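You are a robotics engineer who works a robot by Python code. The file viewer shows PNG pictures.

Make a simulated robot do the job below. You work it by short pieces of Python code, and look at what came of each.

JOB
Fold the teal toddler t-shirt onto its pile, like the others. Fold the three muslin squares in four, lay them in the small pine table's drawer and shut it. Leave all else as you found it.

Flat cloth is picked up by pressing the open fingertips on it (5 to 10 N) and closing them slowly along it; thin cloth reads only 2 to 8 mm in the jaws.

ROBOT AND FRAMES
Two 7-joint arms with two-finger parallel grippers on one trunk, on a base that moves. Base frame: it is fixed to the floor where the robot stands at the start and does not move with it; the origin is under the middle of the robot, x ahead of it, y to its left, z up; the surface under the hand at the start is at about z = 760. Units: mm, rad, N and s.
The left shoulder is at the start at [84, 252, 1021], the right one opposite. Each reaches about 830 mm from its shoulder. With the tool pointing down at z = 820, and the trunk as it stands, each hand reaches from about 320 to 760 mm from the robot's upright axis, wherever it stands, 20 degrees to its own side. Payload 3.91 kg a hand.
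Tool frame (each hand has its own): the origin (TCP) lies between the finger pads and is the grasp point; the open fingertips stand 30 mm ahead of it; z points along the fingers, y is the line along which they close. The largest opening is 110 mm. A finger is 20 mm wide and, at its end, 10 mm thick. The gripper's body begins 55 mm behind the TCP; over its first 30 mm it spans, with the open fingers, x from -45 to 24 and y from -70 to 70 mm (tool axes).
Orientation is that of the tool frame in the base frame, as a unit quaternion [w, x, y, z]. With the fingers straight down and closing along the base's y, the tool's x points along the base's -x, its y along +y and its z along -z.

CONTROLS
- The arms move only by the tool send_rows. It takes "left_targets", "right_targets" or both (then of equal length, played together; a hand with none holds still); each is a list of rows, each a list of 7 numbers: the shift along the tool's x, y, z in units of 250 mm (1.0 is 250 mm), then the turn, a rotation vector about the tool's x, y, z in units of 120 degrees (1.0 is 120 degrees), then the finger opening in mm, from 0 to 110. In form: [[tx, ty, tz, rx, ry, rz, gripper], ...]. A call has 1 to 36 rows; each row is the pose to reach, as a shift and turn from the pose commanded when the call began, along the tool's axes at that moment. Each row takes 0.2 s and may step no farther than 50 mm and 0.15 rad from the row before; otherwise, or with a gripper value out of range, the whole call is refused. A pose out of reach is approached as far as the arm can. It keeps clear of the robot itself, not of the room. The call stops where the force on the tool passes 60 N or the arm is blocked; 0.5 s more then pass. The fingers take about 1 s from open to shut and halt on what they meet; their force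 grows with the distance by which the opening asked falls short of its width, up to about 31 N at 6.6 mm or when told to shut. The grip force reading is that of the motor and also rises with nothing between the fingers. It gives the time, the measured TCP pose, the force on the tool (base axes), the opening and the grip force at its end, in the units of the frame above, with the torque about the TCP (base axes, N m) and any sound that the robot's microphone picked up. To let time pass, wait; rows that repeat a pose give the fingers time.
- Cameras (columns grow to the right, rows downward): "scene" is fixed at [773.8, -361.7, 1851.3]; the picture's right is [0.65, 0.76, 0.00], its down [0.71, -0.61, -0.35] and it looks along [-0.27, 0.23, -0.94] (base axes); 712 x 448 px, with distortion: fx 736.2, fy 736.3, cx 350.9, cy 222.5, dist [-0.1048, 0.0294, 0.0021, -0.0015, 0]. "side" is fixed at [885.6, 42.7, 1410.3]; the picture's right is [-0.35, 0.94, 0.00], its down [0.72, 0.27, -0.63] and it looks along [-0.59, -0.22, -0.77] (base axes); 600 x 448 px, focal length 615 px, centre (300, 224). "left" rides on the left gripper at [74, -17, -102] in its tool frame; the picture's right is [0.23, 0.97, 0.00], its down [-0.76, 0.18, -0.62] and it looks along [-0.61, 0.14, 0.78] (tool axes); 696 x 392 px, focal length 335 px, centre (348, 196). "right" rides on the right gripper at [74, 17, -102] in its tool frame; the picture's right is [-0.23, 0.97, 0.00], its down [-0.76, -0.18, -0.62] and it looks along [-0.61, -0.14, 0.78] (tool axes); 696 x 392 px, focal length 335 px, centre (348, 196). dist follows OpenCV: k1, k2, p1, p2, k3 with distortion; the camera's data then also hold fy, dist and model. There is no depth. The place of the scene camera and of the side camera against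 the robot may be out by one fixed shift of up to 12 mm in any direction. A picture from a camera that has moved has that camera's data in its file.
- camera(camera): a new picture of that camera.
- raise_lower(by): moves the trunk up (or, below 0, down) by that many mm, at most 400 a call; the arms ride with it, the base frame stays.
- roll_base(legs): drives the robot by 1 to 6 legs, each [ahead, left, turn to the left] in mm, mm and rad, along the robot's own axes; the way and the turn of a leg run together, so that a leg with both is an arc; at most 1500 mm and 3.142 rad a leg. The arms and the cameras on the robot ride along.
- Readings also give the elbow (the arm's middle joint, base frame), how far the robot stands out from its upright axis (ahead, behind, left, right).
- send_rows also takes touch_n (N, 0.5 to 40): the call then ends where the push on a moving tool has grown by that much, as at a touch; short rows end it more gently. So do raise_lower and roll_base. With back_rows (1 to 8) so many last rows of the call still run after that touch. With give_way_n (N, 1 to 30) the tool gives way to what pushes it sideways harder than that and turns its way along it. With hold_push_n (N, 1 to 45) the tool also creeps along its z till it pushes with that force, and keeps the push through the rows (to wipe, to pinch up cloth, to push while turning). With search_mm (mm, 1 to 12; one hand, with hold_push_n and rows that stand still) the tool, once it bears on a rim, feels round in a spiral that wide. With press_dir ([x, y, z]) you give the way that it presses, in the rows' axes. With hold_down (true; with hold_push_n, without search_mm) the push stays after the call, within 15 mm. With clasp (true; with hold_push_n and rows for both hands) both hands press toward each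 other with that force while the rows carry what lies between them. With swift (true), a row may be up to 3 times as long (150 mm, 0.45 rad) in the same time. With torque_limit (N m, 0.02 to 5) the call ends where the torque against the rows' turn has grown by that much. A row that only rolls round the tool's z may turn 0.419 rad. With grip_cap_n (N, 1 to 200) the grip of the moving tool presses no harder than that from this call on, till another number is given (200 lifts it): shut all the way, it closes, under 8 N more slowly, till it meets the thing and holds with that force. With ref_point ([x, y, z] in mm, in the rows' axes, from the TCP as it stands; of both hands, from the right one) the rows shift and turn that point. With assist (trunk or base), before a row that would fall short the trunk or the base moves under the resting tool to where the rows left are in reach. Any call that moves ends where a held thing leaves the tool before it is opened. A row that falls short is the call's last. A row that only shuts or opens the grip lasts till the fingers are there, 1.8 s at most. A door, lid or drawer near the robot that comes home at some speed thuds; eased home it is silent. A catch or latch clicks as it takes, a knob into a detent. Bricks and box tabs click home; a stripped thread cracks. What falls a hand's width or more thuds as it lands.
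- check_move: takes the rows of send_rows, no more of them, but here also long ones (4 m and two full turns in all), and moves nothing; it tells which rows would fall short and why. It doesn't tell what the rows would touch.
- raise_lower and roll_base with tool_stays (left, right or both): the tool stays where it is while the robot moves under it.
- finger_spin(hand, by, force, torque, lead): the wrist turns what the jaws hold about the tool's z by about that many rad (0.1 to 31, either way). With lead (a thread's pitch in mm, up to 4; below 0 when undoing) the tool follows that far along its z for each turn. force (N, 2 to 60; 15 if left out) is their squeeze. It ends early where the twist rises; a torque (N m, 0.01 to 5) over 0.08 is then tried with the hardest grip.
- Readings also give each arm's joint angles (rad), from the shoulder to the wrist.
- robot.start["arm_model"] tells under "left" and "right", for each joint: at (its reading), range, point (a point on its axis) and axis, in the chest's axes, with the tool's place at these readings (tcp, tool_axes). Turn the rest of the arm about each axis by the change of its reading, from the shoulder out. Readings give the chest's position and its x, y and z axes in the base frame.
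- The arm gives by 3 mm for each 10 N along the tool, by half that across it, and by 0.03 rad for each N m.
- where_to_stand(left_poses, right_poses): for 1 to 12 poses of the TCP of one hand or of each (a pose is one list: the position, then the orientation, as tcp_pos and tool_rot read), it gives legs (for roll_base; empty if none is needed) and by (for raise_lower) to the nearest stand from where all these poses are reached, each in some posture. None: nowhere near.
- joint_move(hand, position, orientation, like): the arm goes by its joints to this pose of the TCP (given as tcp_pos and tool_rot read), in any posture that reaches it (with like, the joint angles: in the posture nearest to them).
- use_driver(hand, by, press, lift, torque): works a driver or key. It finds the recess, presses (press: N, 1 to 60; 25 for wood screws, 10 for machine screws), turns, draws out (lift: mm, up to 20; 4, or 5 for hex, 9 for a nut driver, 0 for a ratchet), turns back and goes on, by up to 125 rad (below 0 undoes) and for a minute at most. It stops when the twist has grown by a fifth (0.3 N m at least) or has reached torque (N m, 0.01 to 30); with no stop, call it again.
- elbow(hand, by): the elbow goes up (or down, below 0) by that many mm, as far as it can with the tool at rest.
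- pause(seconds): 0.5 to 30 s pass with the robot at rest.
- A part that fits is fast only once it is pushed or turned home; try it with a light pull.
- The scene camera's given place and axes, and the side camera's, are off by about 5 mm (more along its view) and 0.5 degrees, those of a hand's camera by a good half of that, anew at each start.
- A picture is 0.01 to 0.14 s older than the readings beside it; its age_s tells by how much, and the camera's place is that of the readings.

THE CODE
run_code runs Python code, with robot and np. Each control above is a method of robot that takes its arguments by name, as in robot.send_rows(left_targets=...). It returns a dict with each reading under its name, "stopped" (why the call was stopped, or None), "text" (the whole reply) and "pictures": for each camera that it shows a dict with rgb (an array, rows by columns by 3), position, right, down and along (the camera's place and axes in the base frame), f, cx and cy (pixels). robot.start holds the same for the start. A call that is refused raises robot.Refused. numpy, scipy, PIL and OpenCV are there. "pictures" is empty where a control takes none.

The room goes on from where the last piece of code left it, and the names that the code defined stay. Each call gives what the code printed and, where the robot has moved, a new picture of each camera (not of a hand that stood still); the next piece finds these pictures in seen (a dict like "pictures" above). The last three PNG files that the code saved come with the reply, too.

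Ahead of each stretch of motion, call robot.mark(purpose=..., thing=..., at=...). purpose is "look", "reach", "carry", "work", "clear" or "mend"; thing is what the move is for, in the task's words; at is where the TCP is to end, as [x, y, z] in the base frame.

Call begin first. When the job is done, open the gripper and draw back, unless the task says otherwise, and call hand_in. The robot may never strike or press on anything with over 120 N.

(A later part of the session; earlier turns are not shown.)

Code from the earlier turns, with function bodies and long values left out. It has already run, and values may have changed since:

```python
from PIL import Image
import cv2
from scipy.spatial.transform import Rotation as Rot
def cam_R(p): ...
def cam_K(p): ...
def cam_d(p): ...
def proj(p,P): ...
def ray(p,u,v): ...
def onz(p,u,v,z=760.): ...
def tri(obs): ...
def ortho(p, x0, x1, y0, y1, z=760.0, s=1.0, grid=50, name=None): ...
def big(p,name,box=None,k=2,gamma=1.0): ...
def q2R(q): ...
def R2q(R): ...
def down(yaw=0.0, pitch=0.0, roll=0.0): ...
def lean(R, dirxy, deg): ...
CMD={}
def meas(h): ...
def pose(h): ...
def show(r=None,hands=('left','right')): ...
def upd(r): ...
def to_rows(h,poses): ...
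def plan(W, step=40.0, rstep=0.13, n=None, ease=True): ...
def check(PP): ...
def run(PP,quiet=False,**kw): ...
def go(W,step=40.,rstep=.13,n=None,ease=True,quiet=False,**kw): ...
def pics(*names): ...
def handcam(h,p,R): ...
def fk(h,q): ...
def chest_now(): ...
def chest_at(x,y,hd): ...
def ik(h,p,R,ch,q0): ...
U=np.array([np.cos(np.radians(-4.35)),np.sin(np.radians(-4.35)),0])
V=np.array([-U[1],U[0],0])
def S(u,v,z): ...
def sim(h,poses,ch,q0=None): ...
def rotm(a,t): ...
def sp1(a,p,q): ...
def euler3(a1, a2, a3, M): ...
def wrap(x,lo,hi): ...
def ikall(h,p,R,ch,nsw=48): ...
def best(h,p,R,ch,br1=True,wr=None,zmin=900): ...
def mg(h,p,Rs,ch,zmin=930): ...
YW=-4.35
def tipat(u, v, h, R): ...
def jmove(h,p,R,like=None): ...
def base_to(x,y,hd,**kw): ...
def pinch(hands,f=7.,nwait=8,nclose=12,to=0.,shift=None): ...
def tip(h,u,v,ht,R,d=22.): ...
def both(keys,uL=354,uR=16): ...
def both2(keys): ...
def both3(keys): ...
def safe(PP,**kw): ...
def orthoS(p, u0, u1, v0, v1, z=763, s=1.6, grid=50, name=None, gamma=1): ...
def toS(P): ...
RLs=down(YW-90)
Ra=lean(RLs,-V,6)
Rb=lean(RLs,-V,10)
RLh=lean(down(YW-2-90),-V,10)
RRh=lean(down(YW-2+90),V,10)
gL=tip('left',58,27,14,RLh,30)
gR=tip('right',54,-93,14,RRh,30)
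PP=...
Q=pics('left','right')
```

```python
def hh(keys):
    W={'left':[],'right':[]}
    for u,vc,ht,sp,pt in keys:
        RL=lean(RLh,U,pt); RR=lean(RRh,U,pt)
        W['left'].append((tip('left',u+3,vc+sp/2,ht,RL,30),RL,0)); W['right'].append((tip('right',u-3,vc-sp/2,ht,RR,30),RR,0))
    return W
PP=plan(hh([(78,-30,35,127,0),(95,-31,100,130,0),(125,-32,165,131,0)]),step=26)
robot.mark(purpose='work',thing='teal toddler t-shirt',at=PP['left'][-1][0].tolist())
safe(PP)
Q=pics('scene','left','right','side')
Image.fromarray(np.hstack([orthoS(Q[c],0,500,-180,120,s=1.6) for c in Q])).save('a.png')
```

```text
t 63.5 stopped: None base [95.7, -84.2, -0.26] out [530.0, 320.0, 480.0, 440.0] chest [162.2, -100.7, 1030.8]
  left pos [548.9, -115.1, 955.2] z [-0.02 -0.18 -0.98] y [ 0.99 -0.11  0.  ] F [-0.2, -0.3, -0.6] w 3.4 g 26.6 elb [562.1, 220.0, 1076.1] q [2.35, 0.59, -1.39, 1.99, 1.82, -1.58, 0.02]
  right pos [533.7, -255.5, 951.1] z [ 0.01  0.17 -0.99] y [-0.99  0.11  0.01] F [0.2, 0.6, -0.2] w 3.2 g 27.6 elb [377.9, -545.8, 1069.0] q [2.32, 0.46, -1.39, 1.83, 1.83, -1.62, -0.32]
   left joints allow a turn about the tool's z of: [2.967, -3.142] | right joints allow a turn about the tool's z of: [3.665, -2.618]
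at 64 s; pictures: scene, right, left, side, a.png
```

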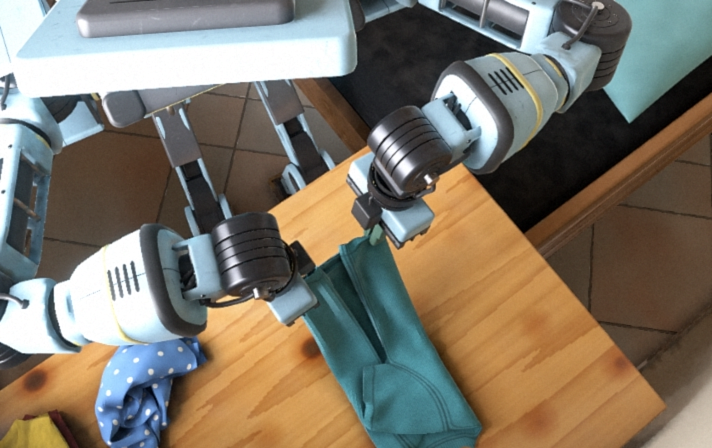

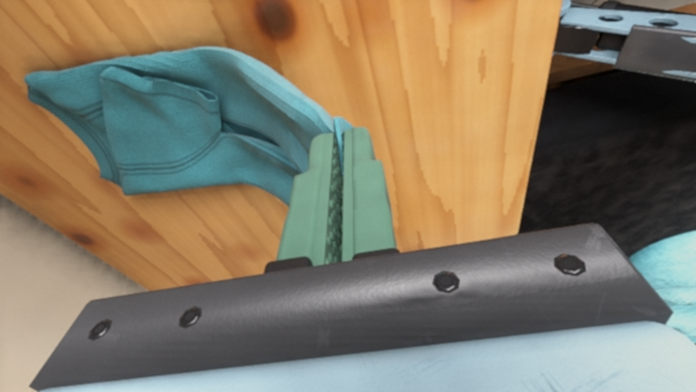

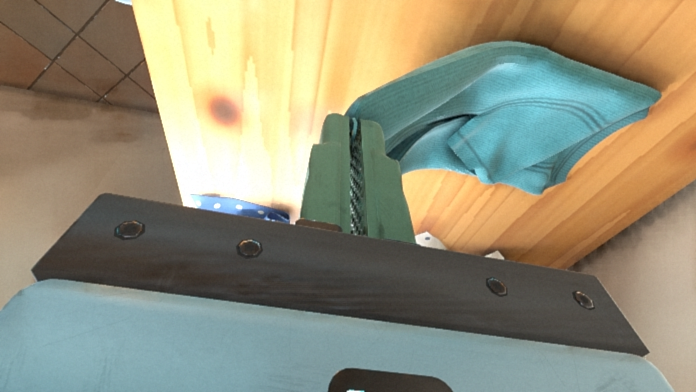

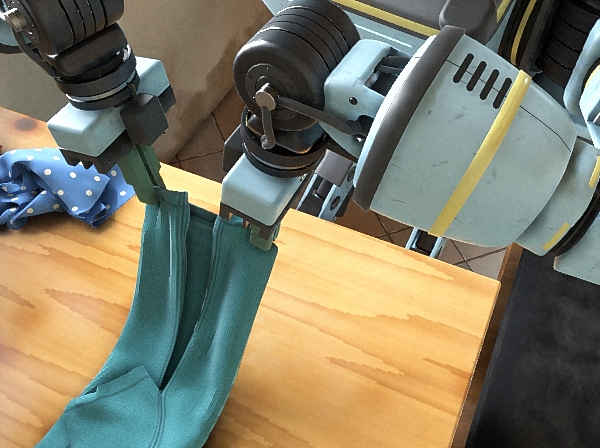

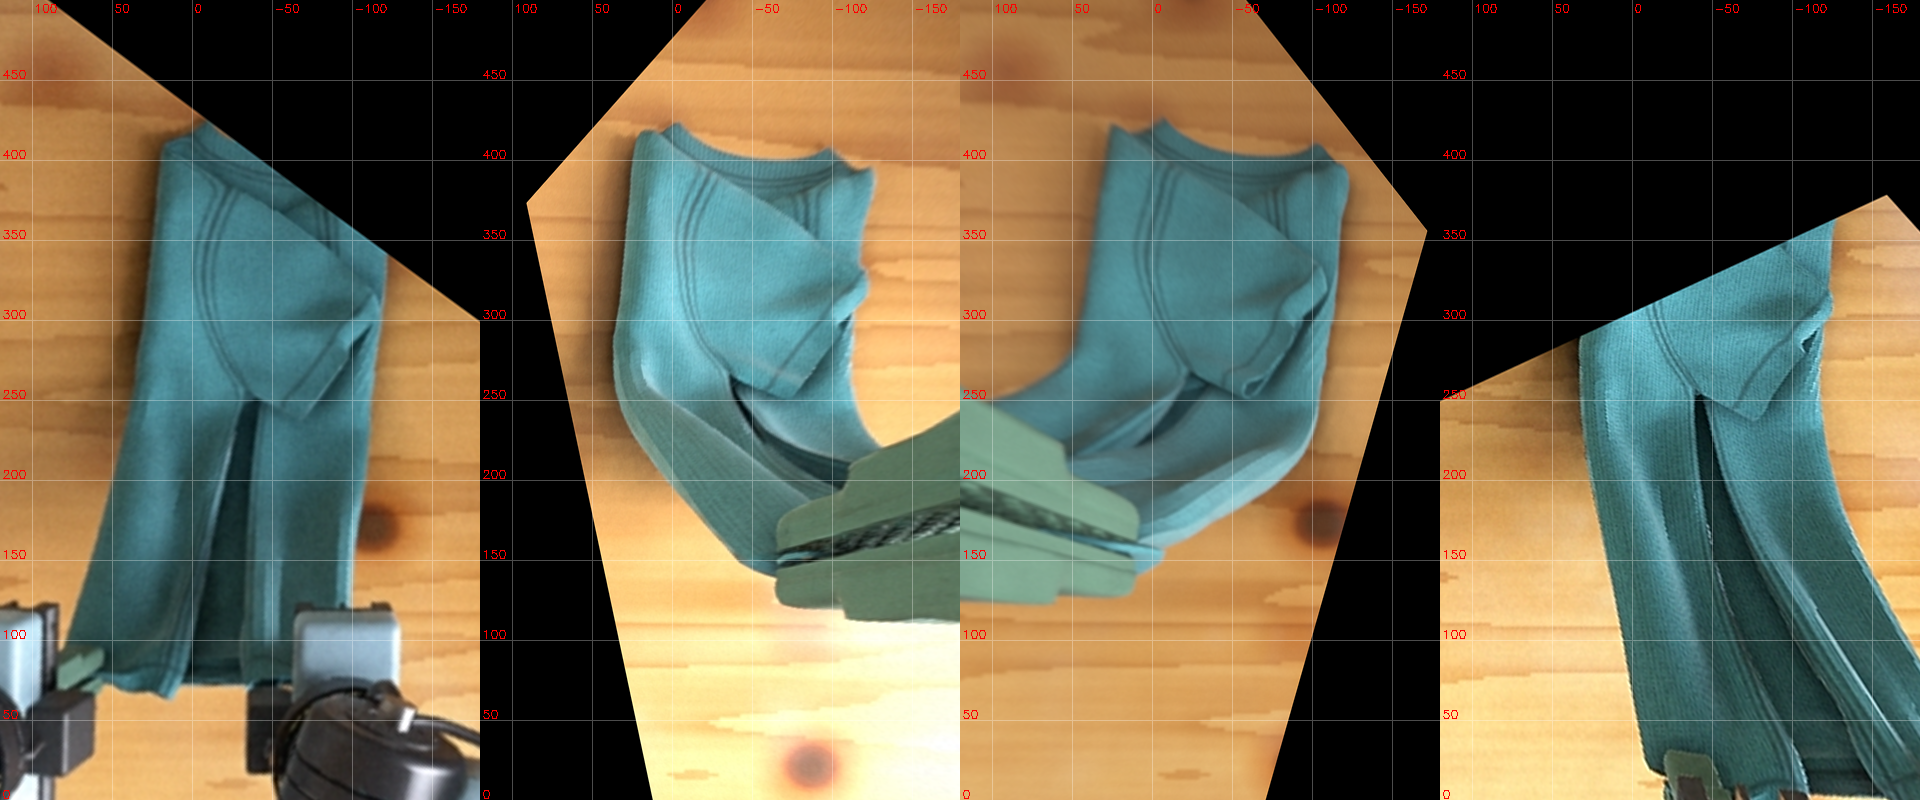

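```python
PP=plan(hh([(170,-36,168,130,0),(235,-41,150,129,0)]),step=30)
robot.mark(purpose='work',thing='teal toddler t-shirt',at=S(385,-50,810).tolist())
if safe(PP,quiet=True):
    base_to(150,-165,-6,tool_stays='both')
Q=pics('scene','left','right','side')
Image.fromarray(np.hstack([orthoS(Q[c],0,500,-180,120,s=1.6) for c in Q])).save('a.png')
```

```text
t 68.0 stopped: None base [152.0, -164.1, -0.108] out [560.0, 320.0, 460.0, 440.0] chest [217.9, -171.3, 1031.2]
  left pos [657.5, -132.5, 939.9] z [-0.02 -0.17 -0.98] y [ 0.99 -0.11  0.  ] F [-0.2, -0.4, -0.6] w 3.4 g 26.5 elb [573.0, 189.1, 1060.0] q [2.29, 0.53, -1.4, 1.78, 1.77, -1.61, -0.3]
  right pos [639.7, -272.6, 938.5] z [ 0.01  0.17 -0.99] y [-0.99  0.11  0.01] F [0.4, 0.4, -0.1] w 3.2 g 27.8 elb [501.8, -574.8, 1064.9] q [2.31, 0.46, -1.42, 1.74, 1.78, -1.59, -0.26]
at 68 s; pictures: scene, right, left, side, a.png
```

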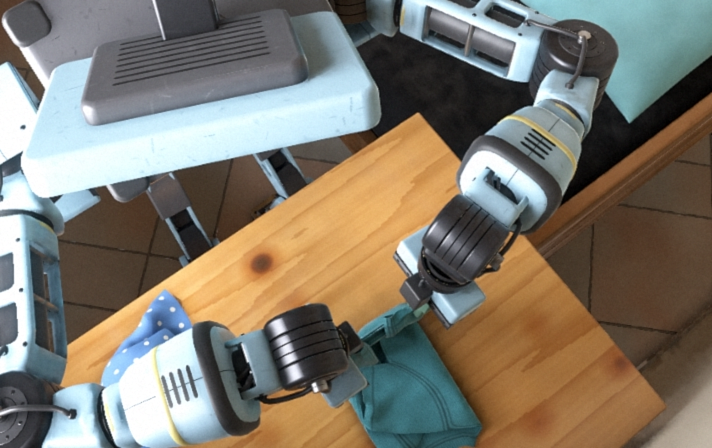

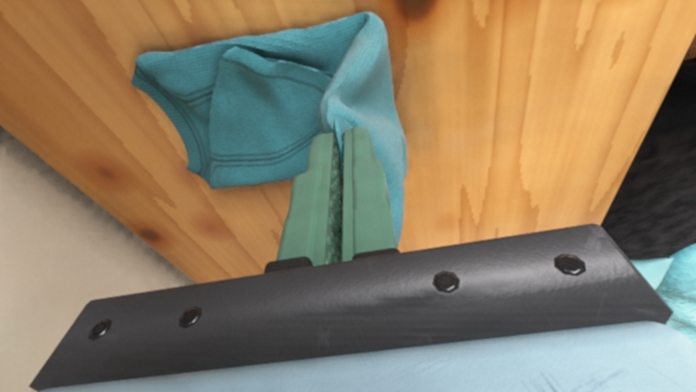

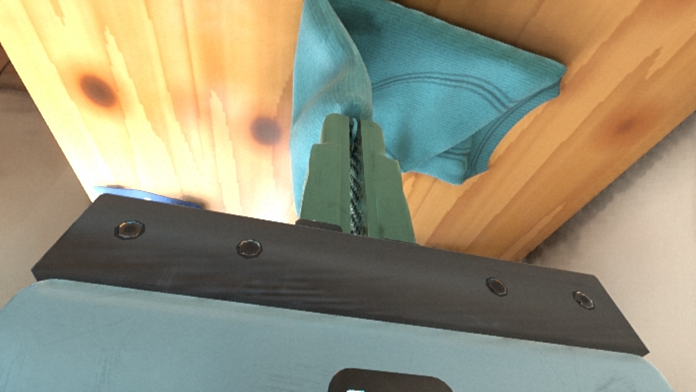

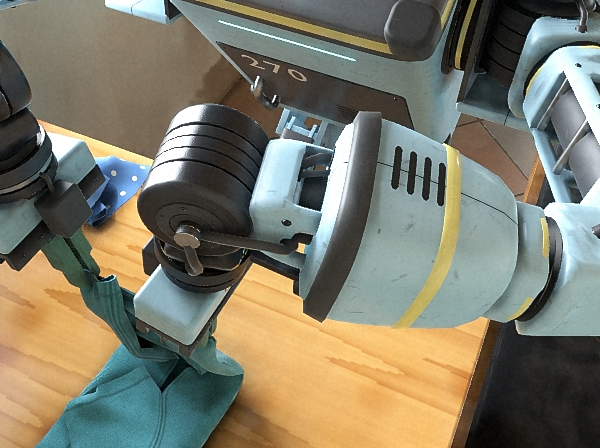

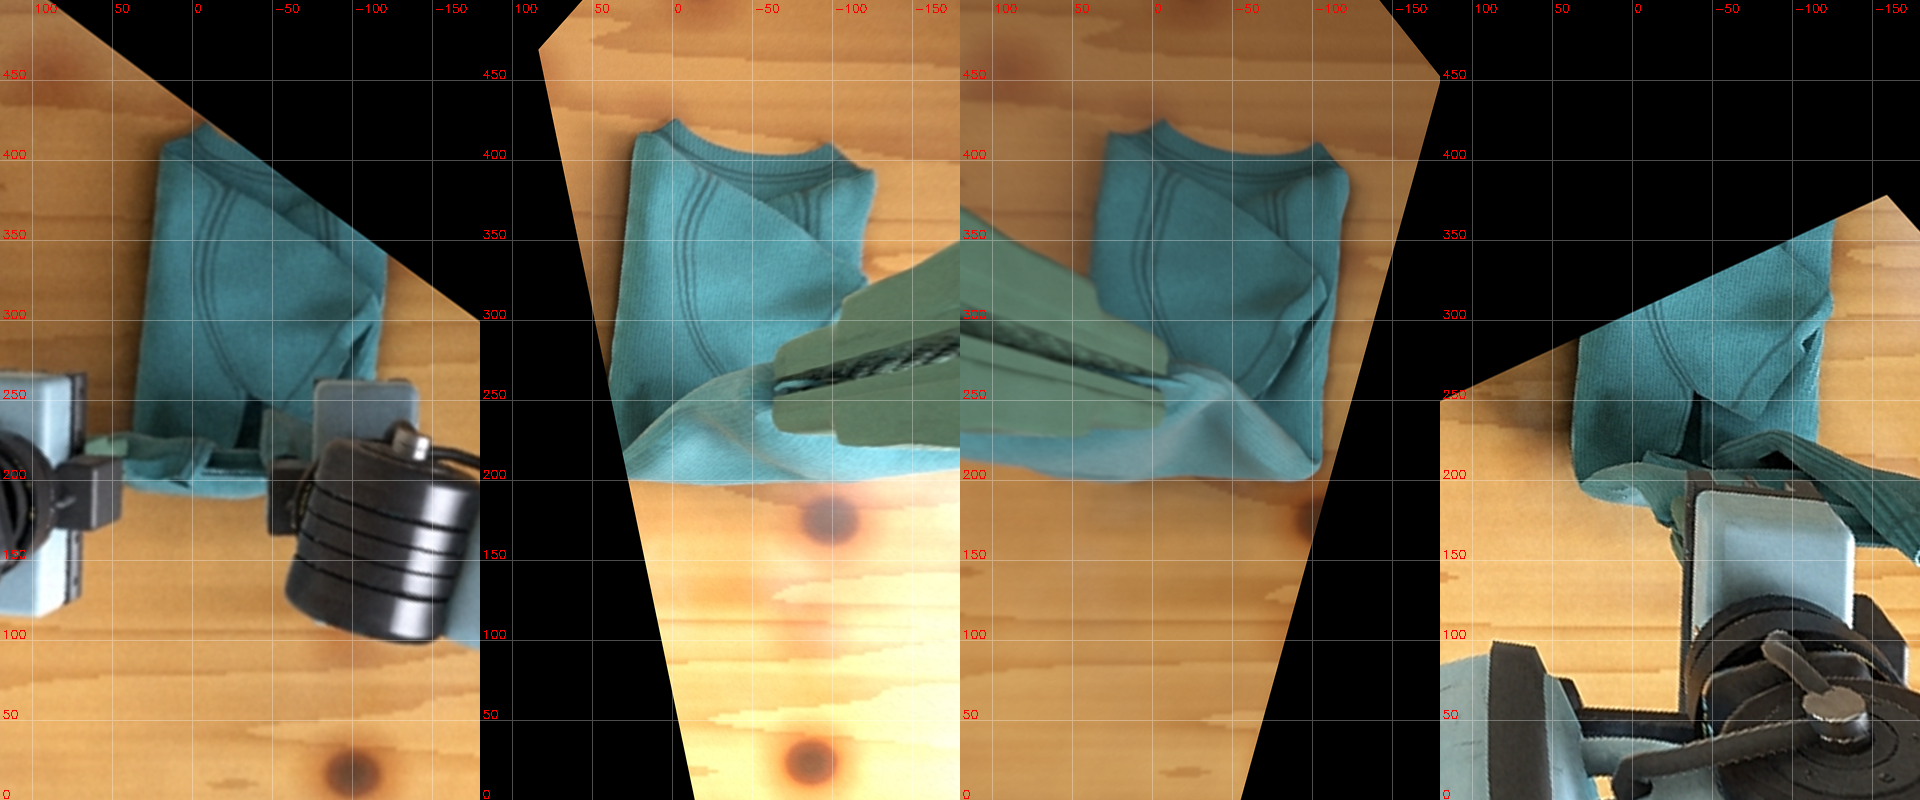

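```python
def hh2(keys):
    W={'left':[],'right':[]}
    for u,vc,ht,sp,pt,yw in keys:
        Y=Rot.from_euler('z',yw,degrees=True)
        RL=Y*lean(RLh,U,pt); RR=Y*lean(RRh,U,pt); d=np.sin(np.radians(2.6-yw))*sp/2
        W['left'].append((tip('left',u+d,vc+sp/2,ht,RL,30),RL,0)); W['right'].append((tip('right',u-d,vc-sp/2,ht,RR,30),RR,0))
    return W
for pt in (-15,-8,0):
    PP=plan(hh2([(290,-45,150,128,pt*.3,-2),(348,-50,108,127,pt*.6,-3),(378,-53,58,126,pt,-4),(385,-54,23,125,pt,-4)]),step=24)
    c=check(PP); print(pt,c)
    if 'every row' in c: break
run(PP)
Q=pics('scene','left','right','side')
Image.fromarray(np.hstack([orthoS(Q[c],150,500,-180,120,z=775,s=1.6) for c in Q])).save('a.png')
```

```text
-15 left hand would fall short: row 12 (row 12: the arm is stretched; short by 11.0 mm and 0.0 rad; the last pose is in reach with the trunk moved by -50.0 mm; with assist the robot looks for a place from which the rows are in reach)
-8 every row is in reach
t 70.7 stopped: None base [152.0, -164.2, -0.11] out [740.0, 320.0, 320.0, 340.0] chest [217.9, -171.2, 1032.4]
  left pos [814.0, -161.0, 816.4] z [-0.15 -0.15 -0.98] y [ 0.98 -0.18 -0.13] F [-0.3, -0.2, 0.1] w 3.4 g 26.2 elb [592.9, 48.0, 998.8] q [2.1, 0.1, -1.44, 0.72, 1.65, -1.61, -1.02]
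  right pos [788.3, -295.4, 811.8] z [-0.11  0.19 -0.98] y [-0.97  0.18  0.14] F [0.0, 0.1, 0.5] w 3.2 g 28.2 elb [536.0, -477.9, 997.9] q [2.1, 0.15, -1.48, 0.85, 1.68, -1.56, -0.79]
   left joints allow a turn about the tool's z of: [1.92, -4.014] | right joints allow a turn about the tool's z of: [3.84, -2.094]
at 71 s; pictures: scene, right, left, side, a.png
```

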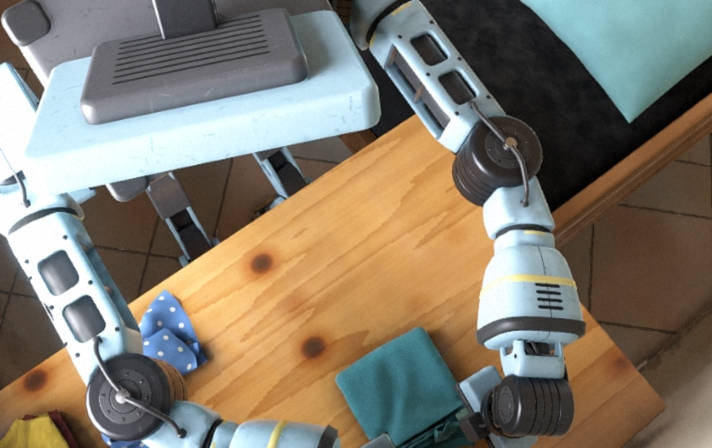

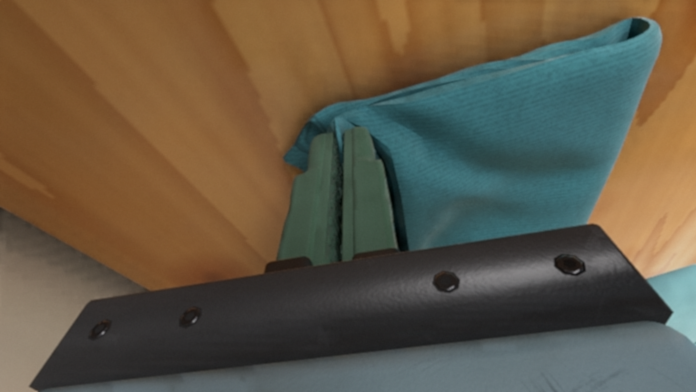

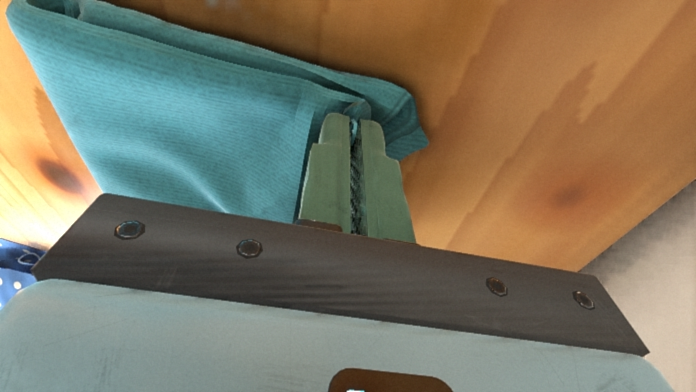

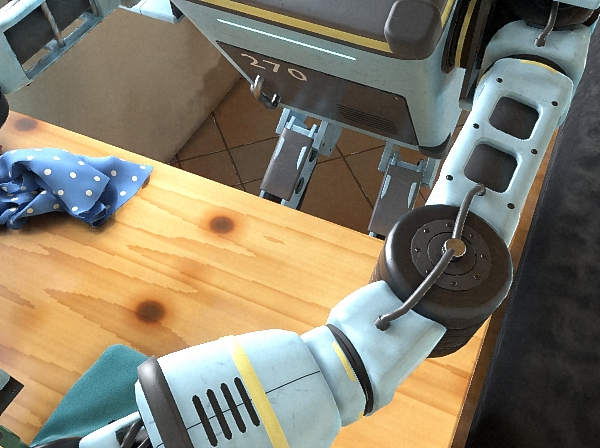

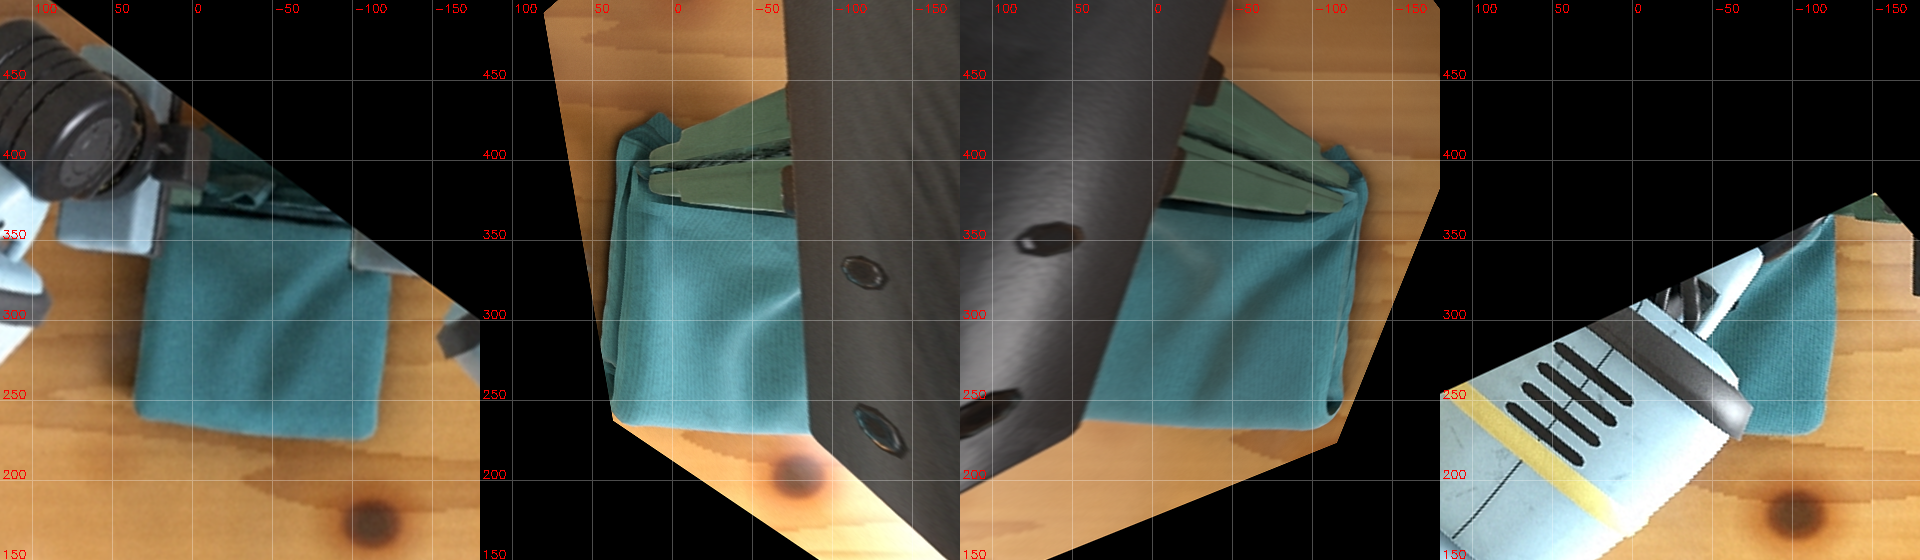

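```python
pL,RL=pose('left'); pR,RR=pose('right'); A=U*np.cos(.1)-V*np.sin(.1)
RL2=lean(RL,A,10); RR2=lean(RR,A,10)
def tipof(p,R): return p+30*R.apply([0,0,1])
def tcp(t,R): return np.asarray(t,float)-30*R.apply([0,0,1])
tL=tipof(pL,RL); tR=tipof(pR,RR)
W={'left':[(tcp(tL+12*A+[0,0,1],lean(RL,A,4)),lean(RL,A,4),24),(tcp(tL+30*A+[0,0,0],RL2),RL2,26),(tcp(tL+42*A+[0,0,4],lean(RL,A,14)),lean(RL,A,14),26),(tcp(tL+40*A+[0,0,50],lean(RL,A,16)),lean(RL,A,16),26)],
   'right':[(tcp(tR+12*A+[0,0,1],lean(RR,A,4)),lean(RR,A,4),24),(tcp(tR+30*A+[0,0,0],RR2),RR2,26),(tcp(tR+42*A+[0,0,4],lean(RR,A,14)),lean(RR,A,14),26),(tcp(tR+40*A+[0,0,50],lean(RR,A,16)),lean(RR,A,16),26)]}
robot.mark(purpose='clear',thing='teal toddler t-shirt',at=S(300,90,920).tolist())
if safe(plan(W,step=12,ease=False),quiet=True):
    safe(plan({'left':[(S(310,110,920),RLh,40)],'right':[(S(290,-130,915),RRh,40)]},step=38))
Q=pics('scene','left','right','side')
Image.fromarray(np.hstack([orthoS(Q[c],150,500,-180,120,z=775,s=1.6) for c in Q])).save('a.png')
```

```text
t 74.3 stopped: None base [152.0, -164.2, -0.11] out [620.0, 320.0, 500.0, 430.0] chest [218.5, -171.5, 1031.1]
  left pos [734.3, -58.2, 920.1] z [-0.01 -0.17 -0.99] y [ 0.99 -0.11  0.01] F [0.3, -0.1, -0.2] w 38.4 g 0.0 elb [561.0, 222.0, 1049.0] q [2.26, 0.64, -1.44, 1.58, 1.74, -1.61, -0.62]
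  right pos [696.5, -296.9, 914.3] z [ 0.01  0.17 -0.99] y [-0.99  0.11  0.01] F [0.3, 0.0, 0.2] w 38.4 g 0.0 elb [506.0, -570.0, 1053.8] q [2.28, 0.44, -1.47, 1.54, 1.74, -1.57, -0.45]
   left joints allow a turn about the tool's z of: [2.269, -3.665] | right joints allow a turn about the tool's z of: [3.491, -2.443]
at 74 s; pictures: scene, right, left, side, a.png
```

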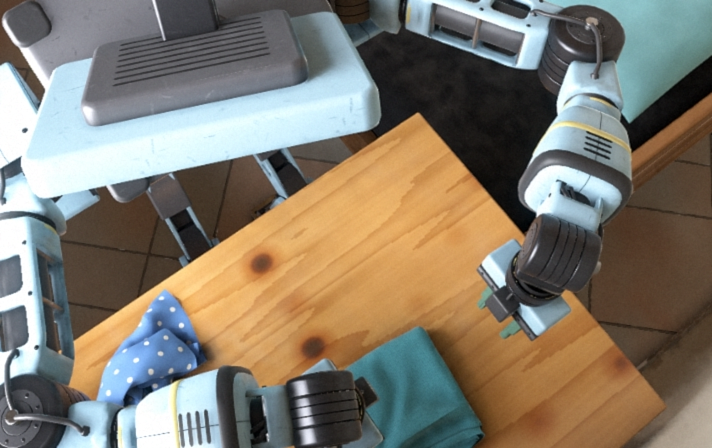

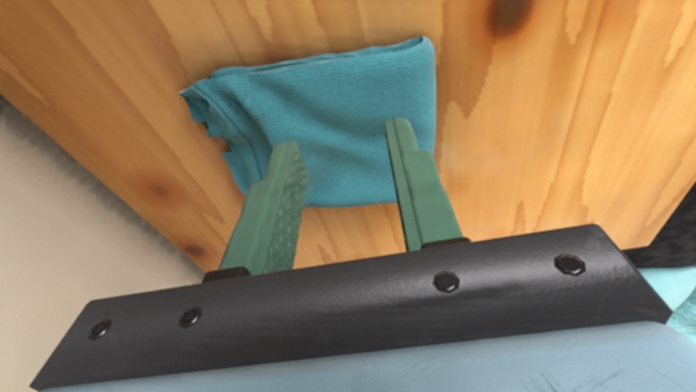

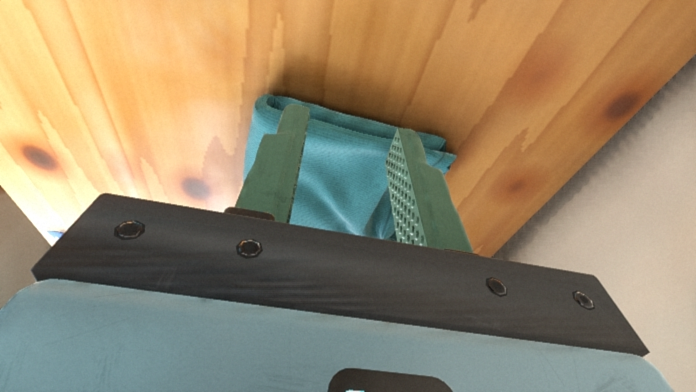

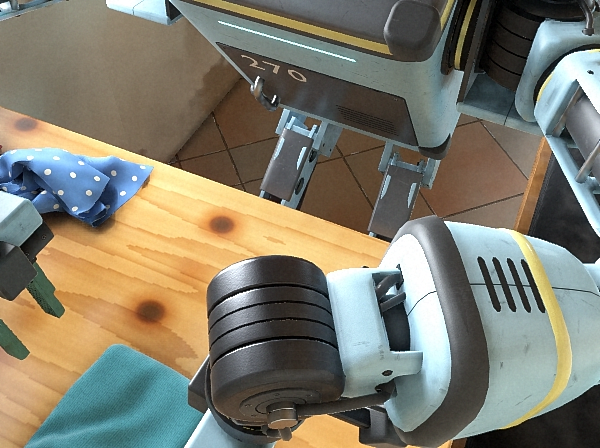

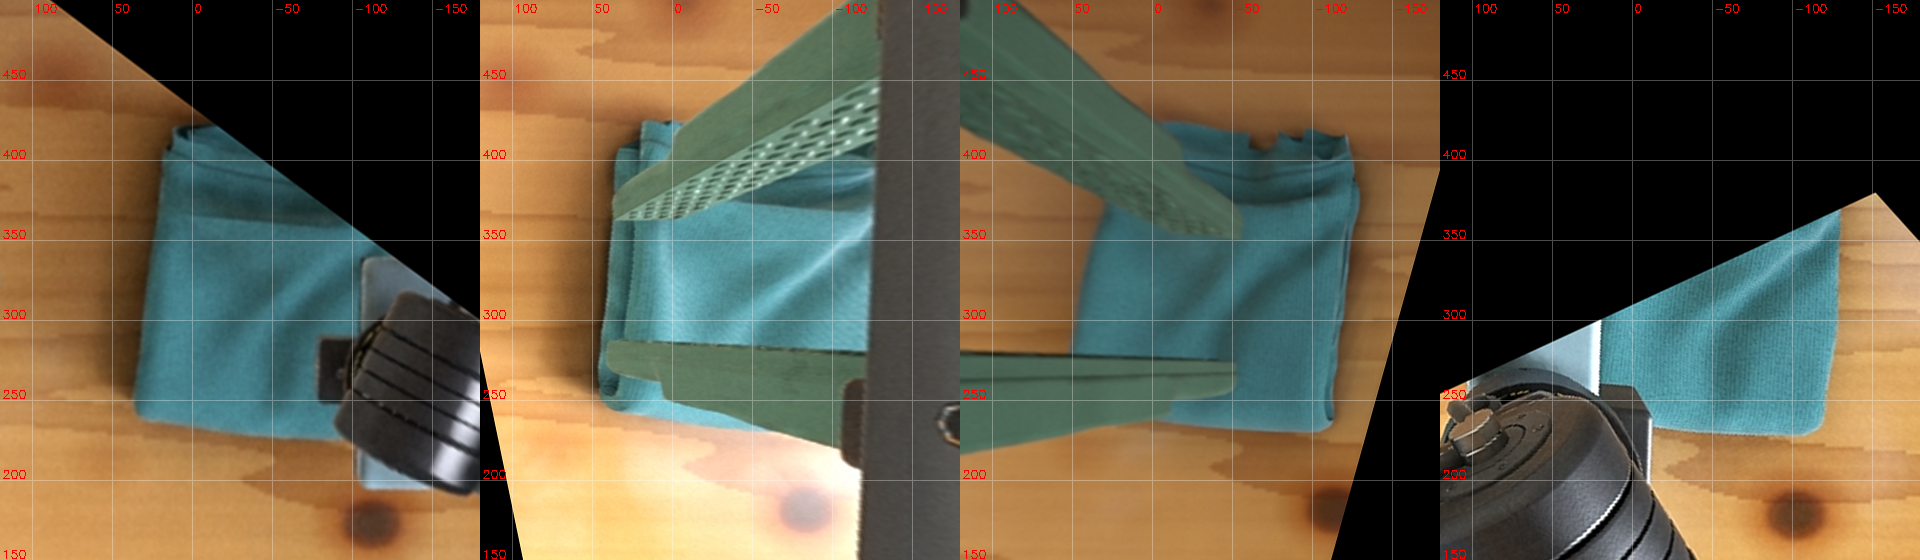

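```python
Rp_=down(YW-5.5+90)
g=tip('right',249,-39,34,Rp_,30)
robot.mark(purpose='reach',thing='teal toddler t-shirt',at=tip('right',265,-41,2,Rp_,30).tolist())
if safe(plan({'right':[(g+[0,-10,35],Rp_,46),(g,Rp_,46),(g-[0,0,20],Rp_,46)]},step=32),quiet=True):
    Q=pics('right')
    pinch(['right'],f=7,nwait=6,nclose=10,shift={'right':-16})
Q2=pics('scene','left','right','side')
Image.fromarray(np.hstack([orthoS(Q['right'],150,500,-180,120,z=770,s=1.6)]+[orthoS(Q2[c],150,500,-180,120,z=775,s=1.6) for c in ('scene','left','right')])).save('a.png')
```

```text
t 79.4 stopped: None base [152.0, -164.2, -0.11] out [620.0, 320.0, 500.0, 330.0] chest [217.4, -171.3, 1031.2]
  right pos [677.0, -204.1, 795.2] z [ 0.  0. -1.] y [-0.99  0.17  0.  ] F [-2.1, 0.3, 6.8] w 8.1 g 19.8 elb [537.1, -479.0, 1009.1] q [2.15, 0.15, -1.64, 1.45, 1.55, -1.49, -0.2]
   right joints allow a turn about the tool's z of: [3.142, -2.793]
at 80 s; pictures: scene, right, side, a.png
```

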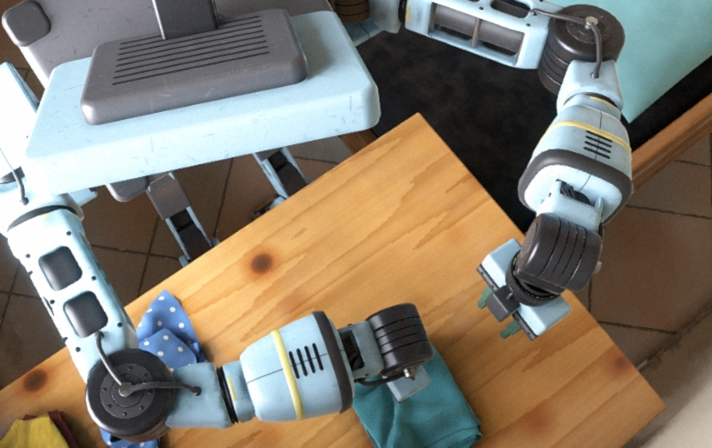

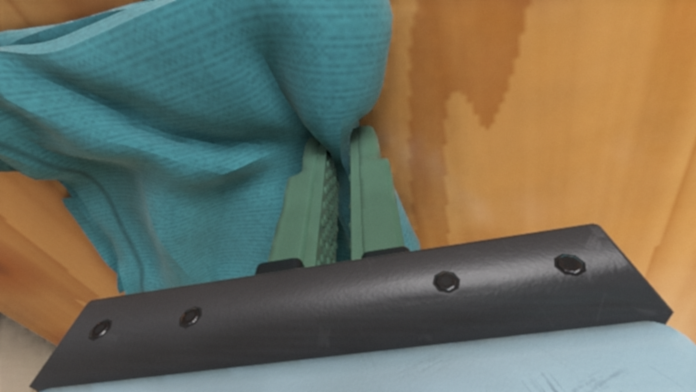

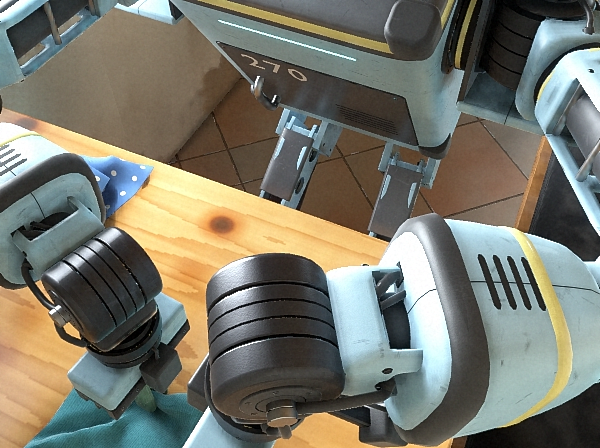

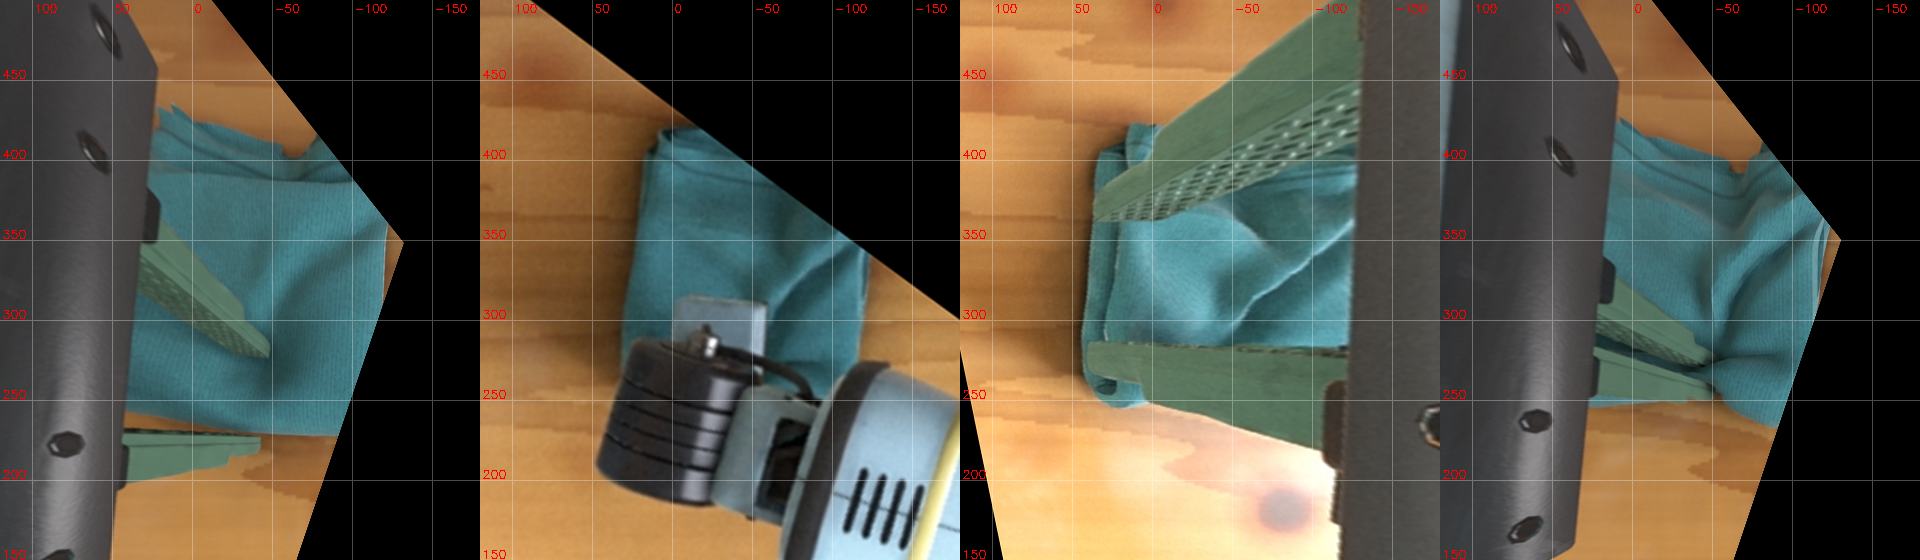

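```python
CMD.pop('right',None)
Rc=down(-1.5+90)
W={'right':[(tip('right',280,-42,60,Rp_,30),Rp_,0),(tip('right',315,-48,140,Rp_,30),Rp_,0),(tip('right',320,-70,215,Rp_,30),Rp_,0),(tcp([560,-400,1005],Rc),Rc,0)]}
robot.mark(purpose='carry',thing='teal toddler t-shirt',at=[553,-715,830])
safe(plan(W,step=26))
Q=pics('scene','right','side')
big(Q['side'],'a.png',box=(0,60,300,330),k=4)
```

```text
t 85.1 stopped: None base [152.0, -164.2, -0.108] out [620.0, 320.0, 500.0, 530.0] chest [218.0, -171.2, 1030.6]
  right pos [560.9, -400.9, 1032.1] z [ 0. -0. -1.] y [-1.    0.03 -0.  ] F [0.4, 0.1, -0.4] w 7.5 g 17.1 elb [422.9, -658.0, 1121.0] q [2.56, 0.77, -1.39, 1.96, 2.0, -1.86, -0.37]
   right joints allow a turn about the tool's z of: [3.491, -2.618]
at 86 s; pictures: scene, right, side, a.png
```

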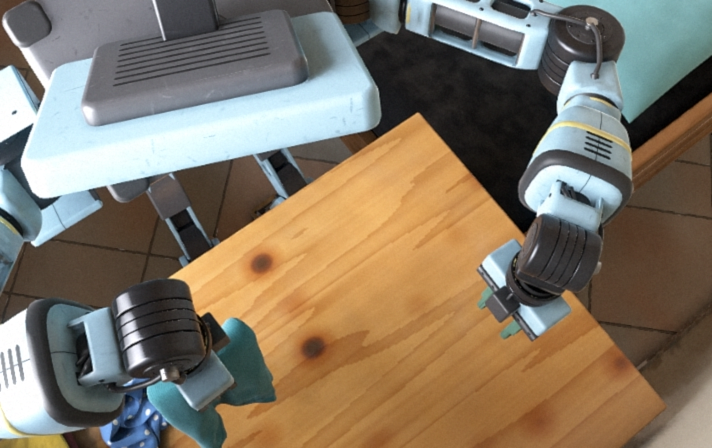

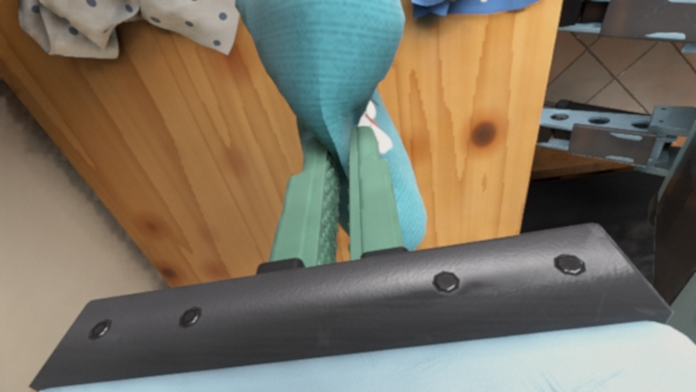

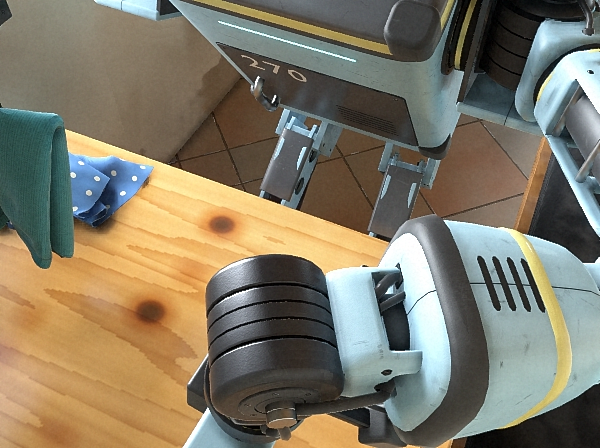

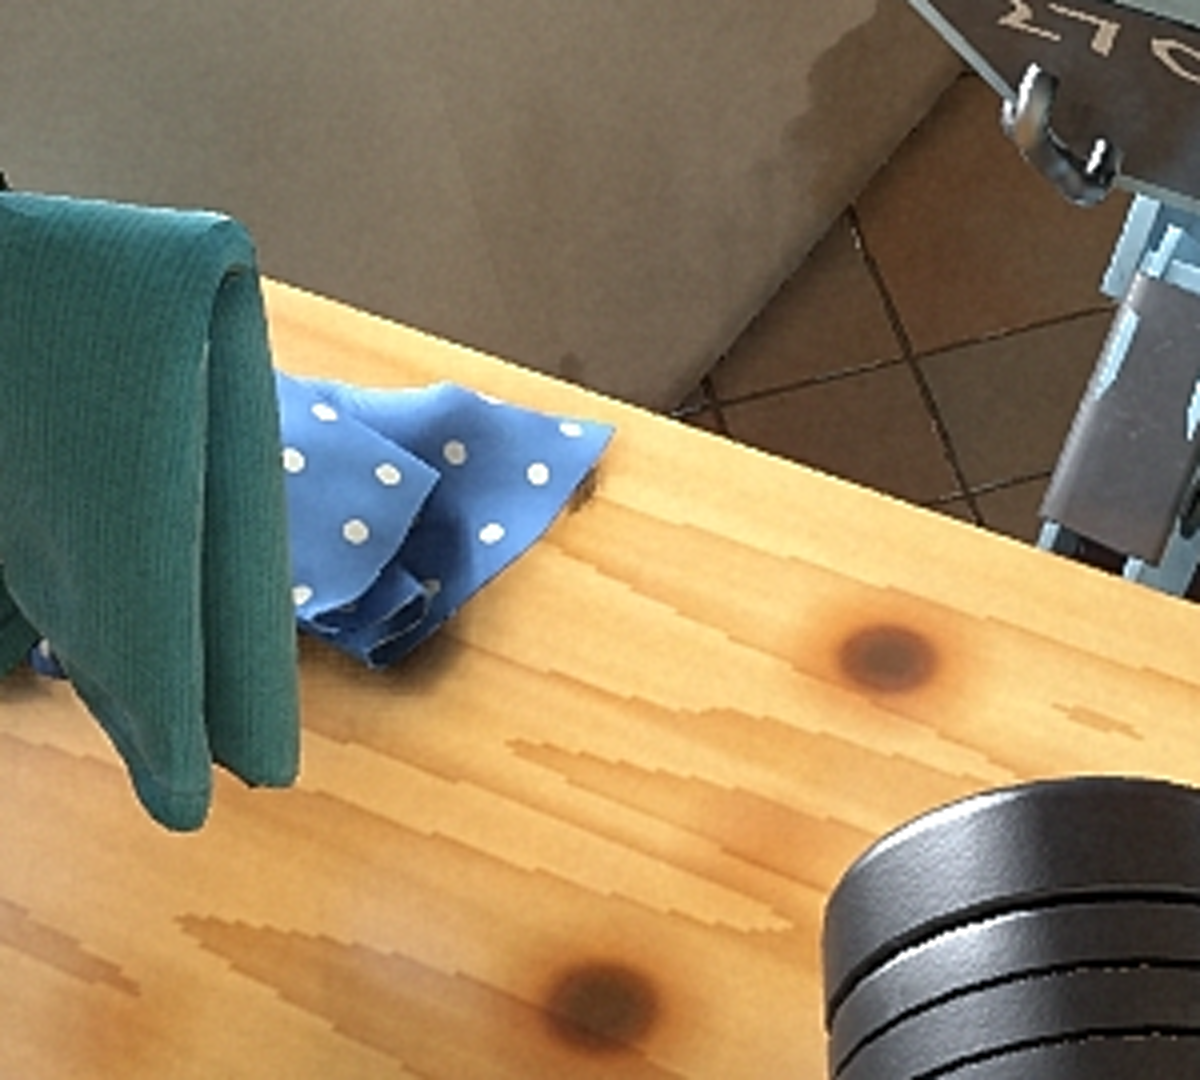

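```python
big(Q['scene'],'a.png',box=(120,290,320,448),k=5)
print('hem corner',tri([(Q['scene'],273,399),(Q['side'],46,266)]))
print('top corner',tri([(Q['scene'],233,319),(Q['side'],60,116)]))
def lay(x0,y0,zt,L,xe,tilt,ze):
    K=[]
    for x,hh_,f in [(x0-22,L+42,0),(x0-5,L+12,0),(x0+25,L-10,.1),(x0+75,L-36,.35),(x0+120,L-78,.7),(xe-6,ze+22,.95),(xe,ze,1)]:
        R=lean(Rc,[-1,0],tilt*f); K.append((tcp([x,y0-(x-x0)*.026,zt+hh_],R),R,0))
    return K
for tilt in (45,35,25):
    K=lay(405,-711,785,155,560,tilt,22)
    print(tilt,check(plan({'right':[(tcp([470,-600,1005],Rc),Rc,0)]+K},step=26)))
```

```text
hem corner (array([ 612.54293547, -360.99448459,  851.75406488]), [array([-0.2, -0.7]), array([-0.6,  0.6])])
top corner (array([ 535.80411393, -338.84526191, 1012.55465348]), [array([-0.2, -1.4]), array([-1.4,  1. ])])
45 right hand would fall short: row 11, 12, 13, 14, 15, 16, 17, 18, 19, 20, 21, 22 (row 11: joint 1, 6 at its end (1 is at the shoulder); short by 22.0 mm and 0.0 rad; another posture of the arm reaches the last pose; with assist the robot looks for a place from which the rows are in reach)
35 right hand would fall short: row 11, 12, 13, 14, 15, 16, 17, 18, 19, 20, 21 (row 11: joint 1, 6 at its end (1 is at the shoulder); short by 19.0 mm and 0.0 rad; another posture of the arm reaches the last pose; with assist the robot looks for a place from which the rows are in reach)
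25 right hand would fall short: row 11, 12, 13, 14, 15, 16, 17, 18, 19, 20 (row 11: joint 1, 6 at its end (1 is at the shoulder); short by 27.0 mm and 0.0 rad; another posture of the arm reaches the last pose; with assist the robot looks for a place from which the rows are in reach)
at 86 s; pictures: scene, side, a.png
```

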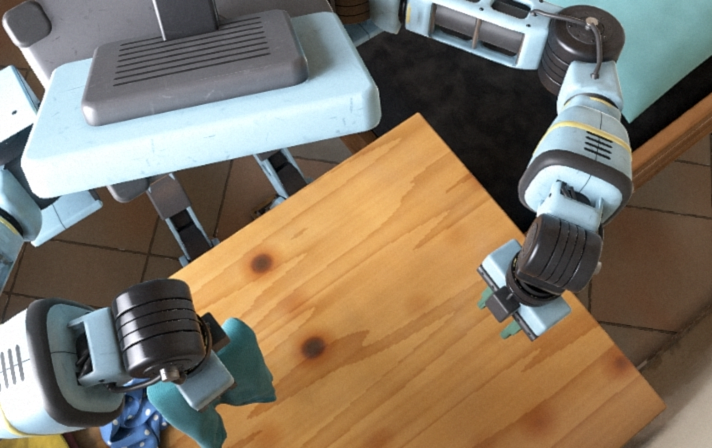

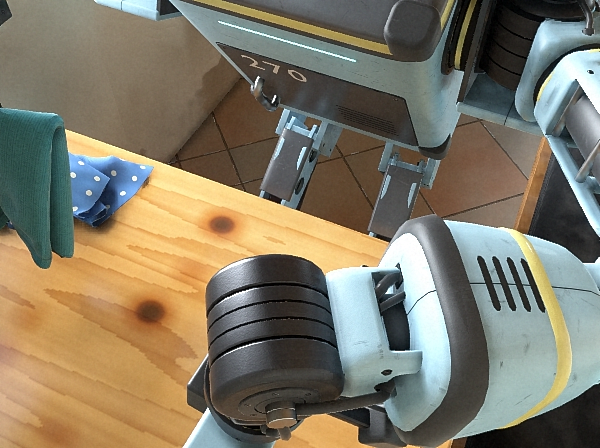

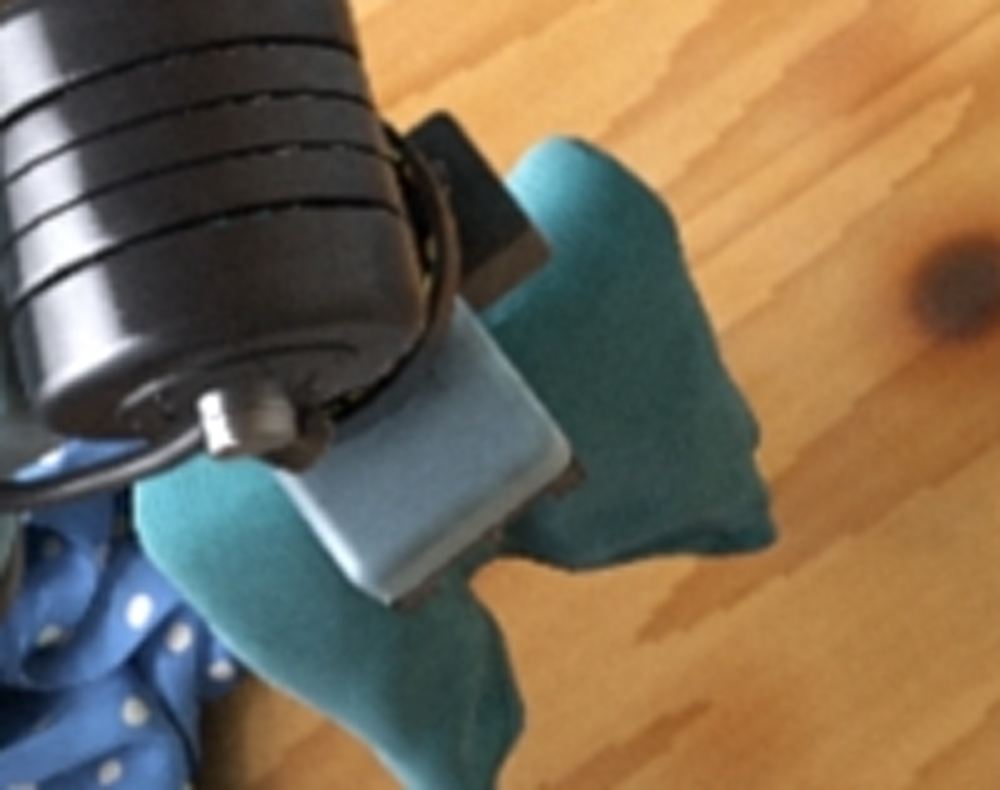

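```python
K=lay(405,-711,785,155,560,35,22)
for st in [(152,-164,-6),(120,-165,-30),(80,-165,-25),(80,-120,-30),(100,-150,-40),(40,-200,-15)]:
    ch=chest_at(*st); print(st,[mg('right',p,[R],ch) for p,R,g in K])
    print('    ',[ (lambda b: b and b[2])(best('right',p,R,ch,wr=-1)) for p,R,g in K[::3]])
```

```text
(152, -164, -6) [-1.0, -1.0, -1.0, -1.0, 0.1, 0.1, 0.18]
     [[514.0, -435.0, 1153.0], [543.0, -424.0, 1011.0], [535.0, -462.0, 1078.0]]
(120, -165, -30) [0.11, 0.16, 0.3, 0.31, 0.17, -1.0, -1.0]
     [[86.0, -742.0, 1123.0], [219.0, -696.0, 1141.0], None]
(80, -165, -25) [0.1, 0.17, 0.3, 0.31, 0.1, -1.0, -1.0]
     [[88.0, -745.0, 1119.0], [219.0, -693.0, 1133.0], None]
(80, -120, -30) [0.19, 0.28, 0.28, 0.25, -1.0, -1.0, -1.0]
     [[86.0, -693.0, 1120.0], [232.0, -621.0, 1124.0], None]
(100, -150, -40) [0.25, 0.32, 0.33, 0.26, -1.0, -1.0, -1.0]
     [[82.0, -699.0, 1136.0], [234.0, -615.0, 1120.0], None]
(40, -200, -15) [0.06, 0.11, 0.21, 0.25, 0.17, -1.0, -1.0]
     [[98.0, -784.0, 1110.0], [219.0, -732.0, 1135.0], None]
at 86 s; pictures: none, as the robot has not moved
```

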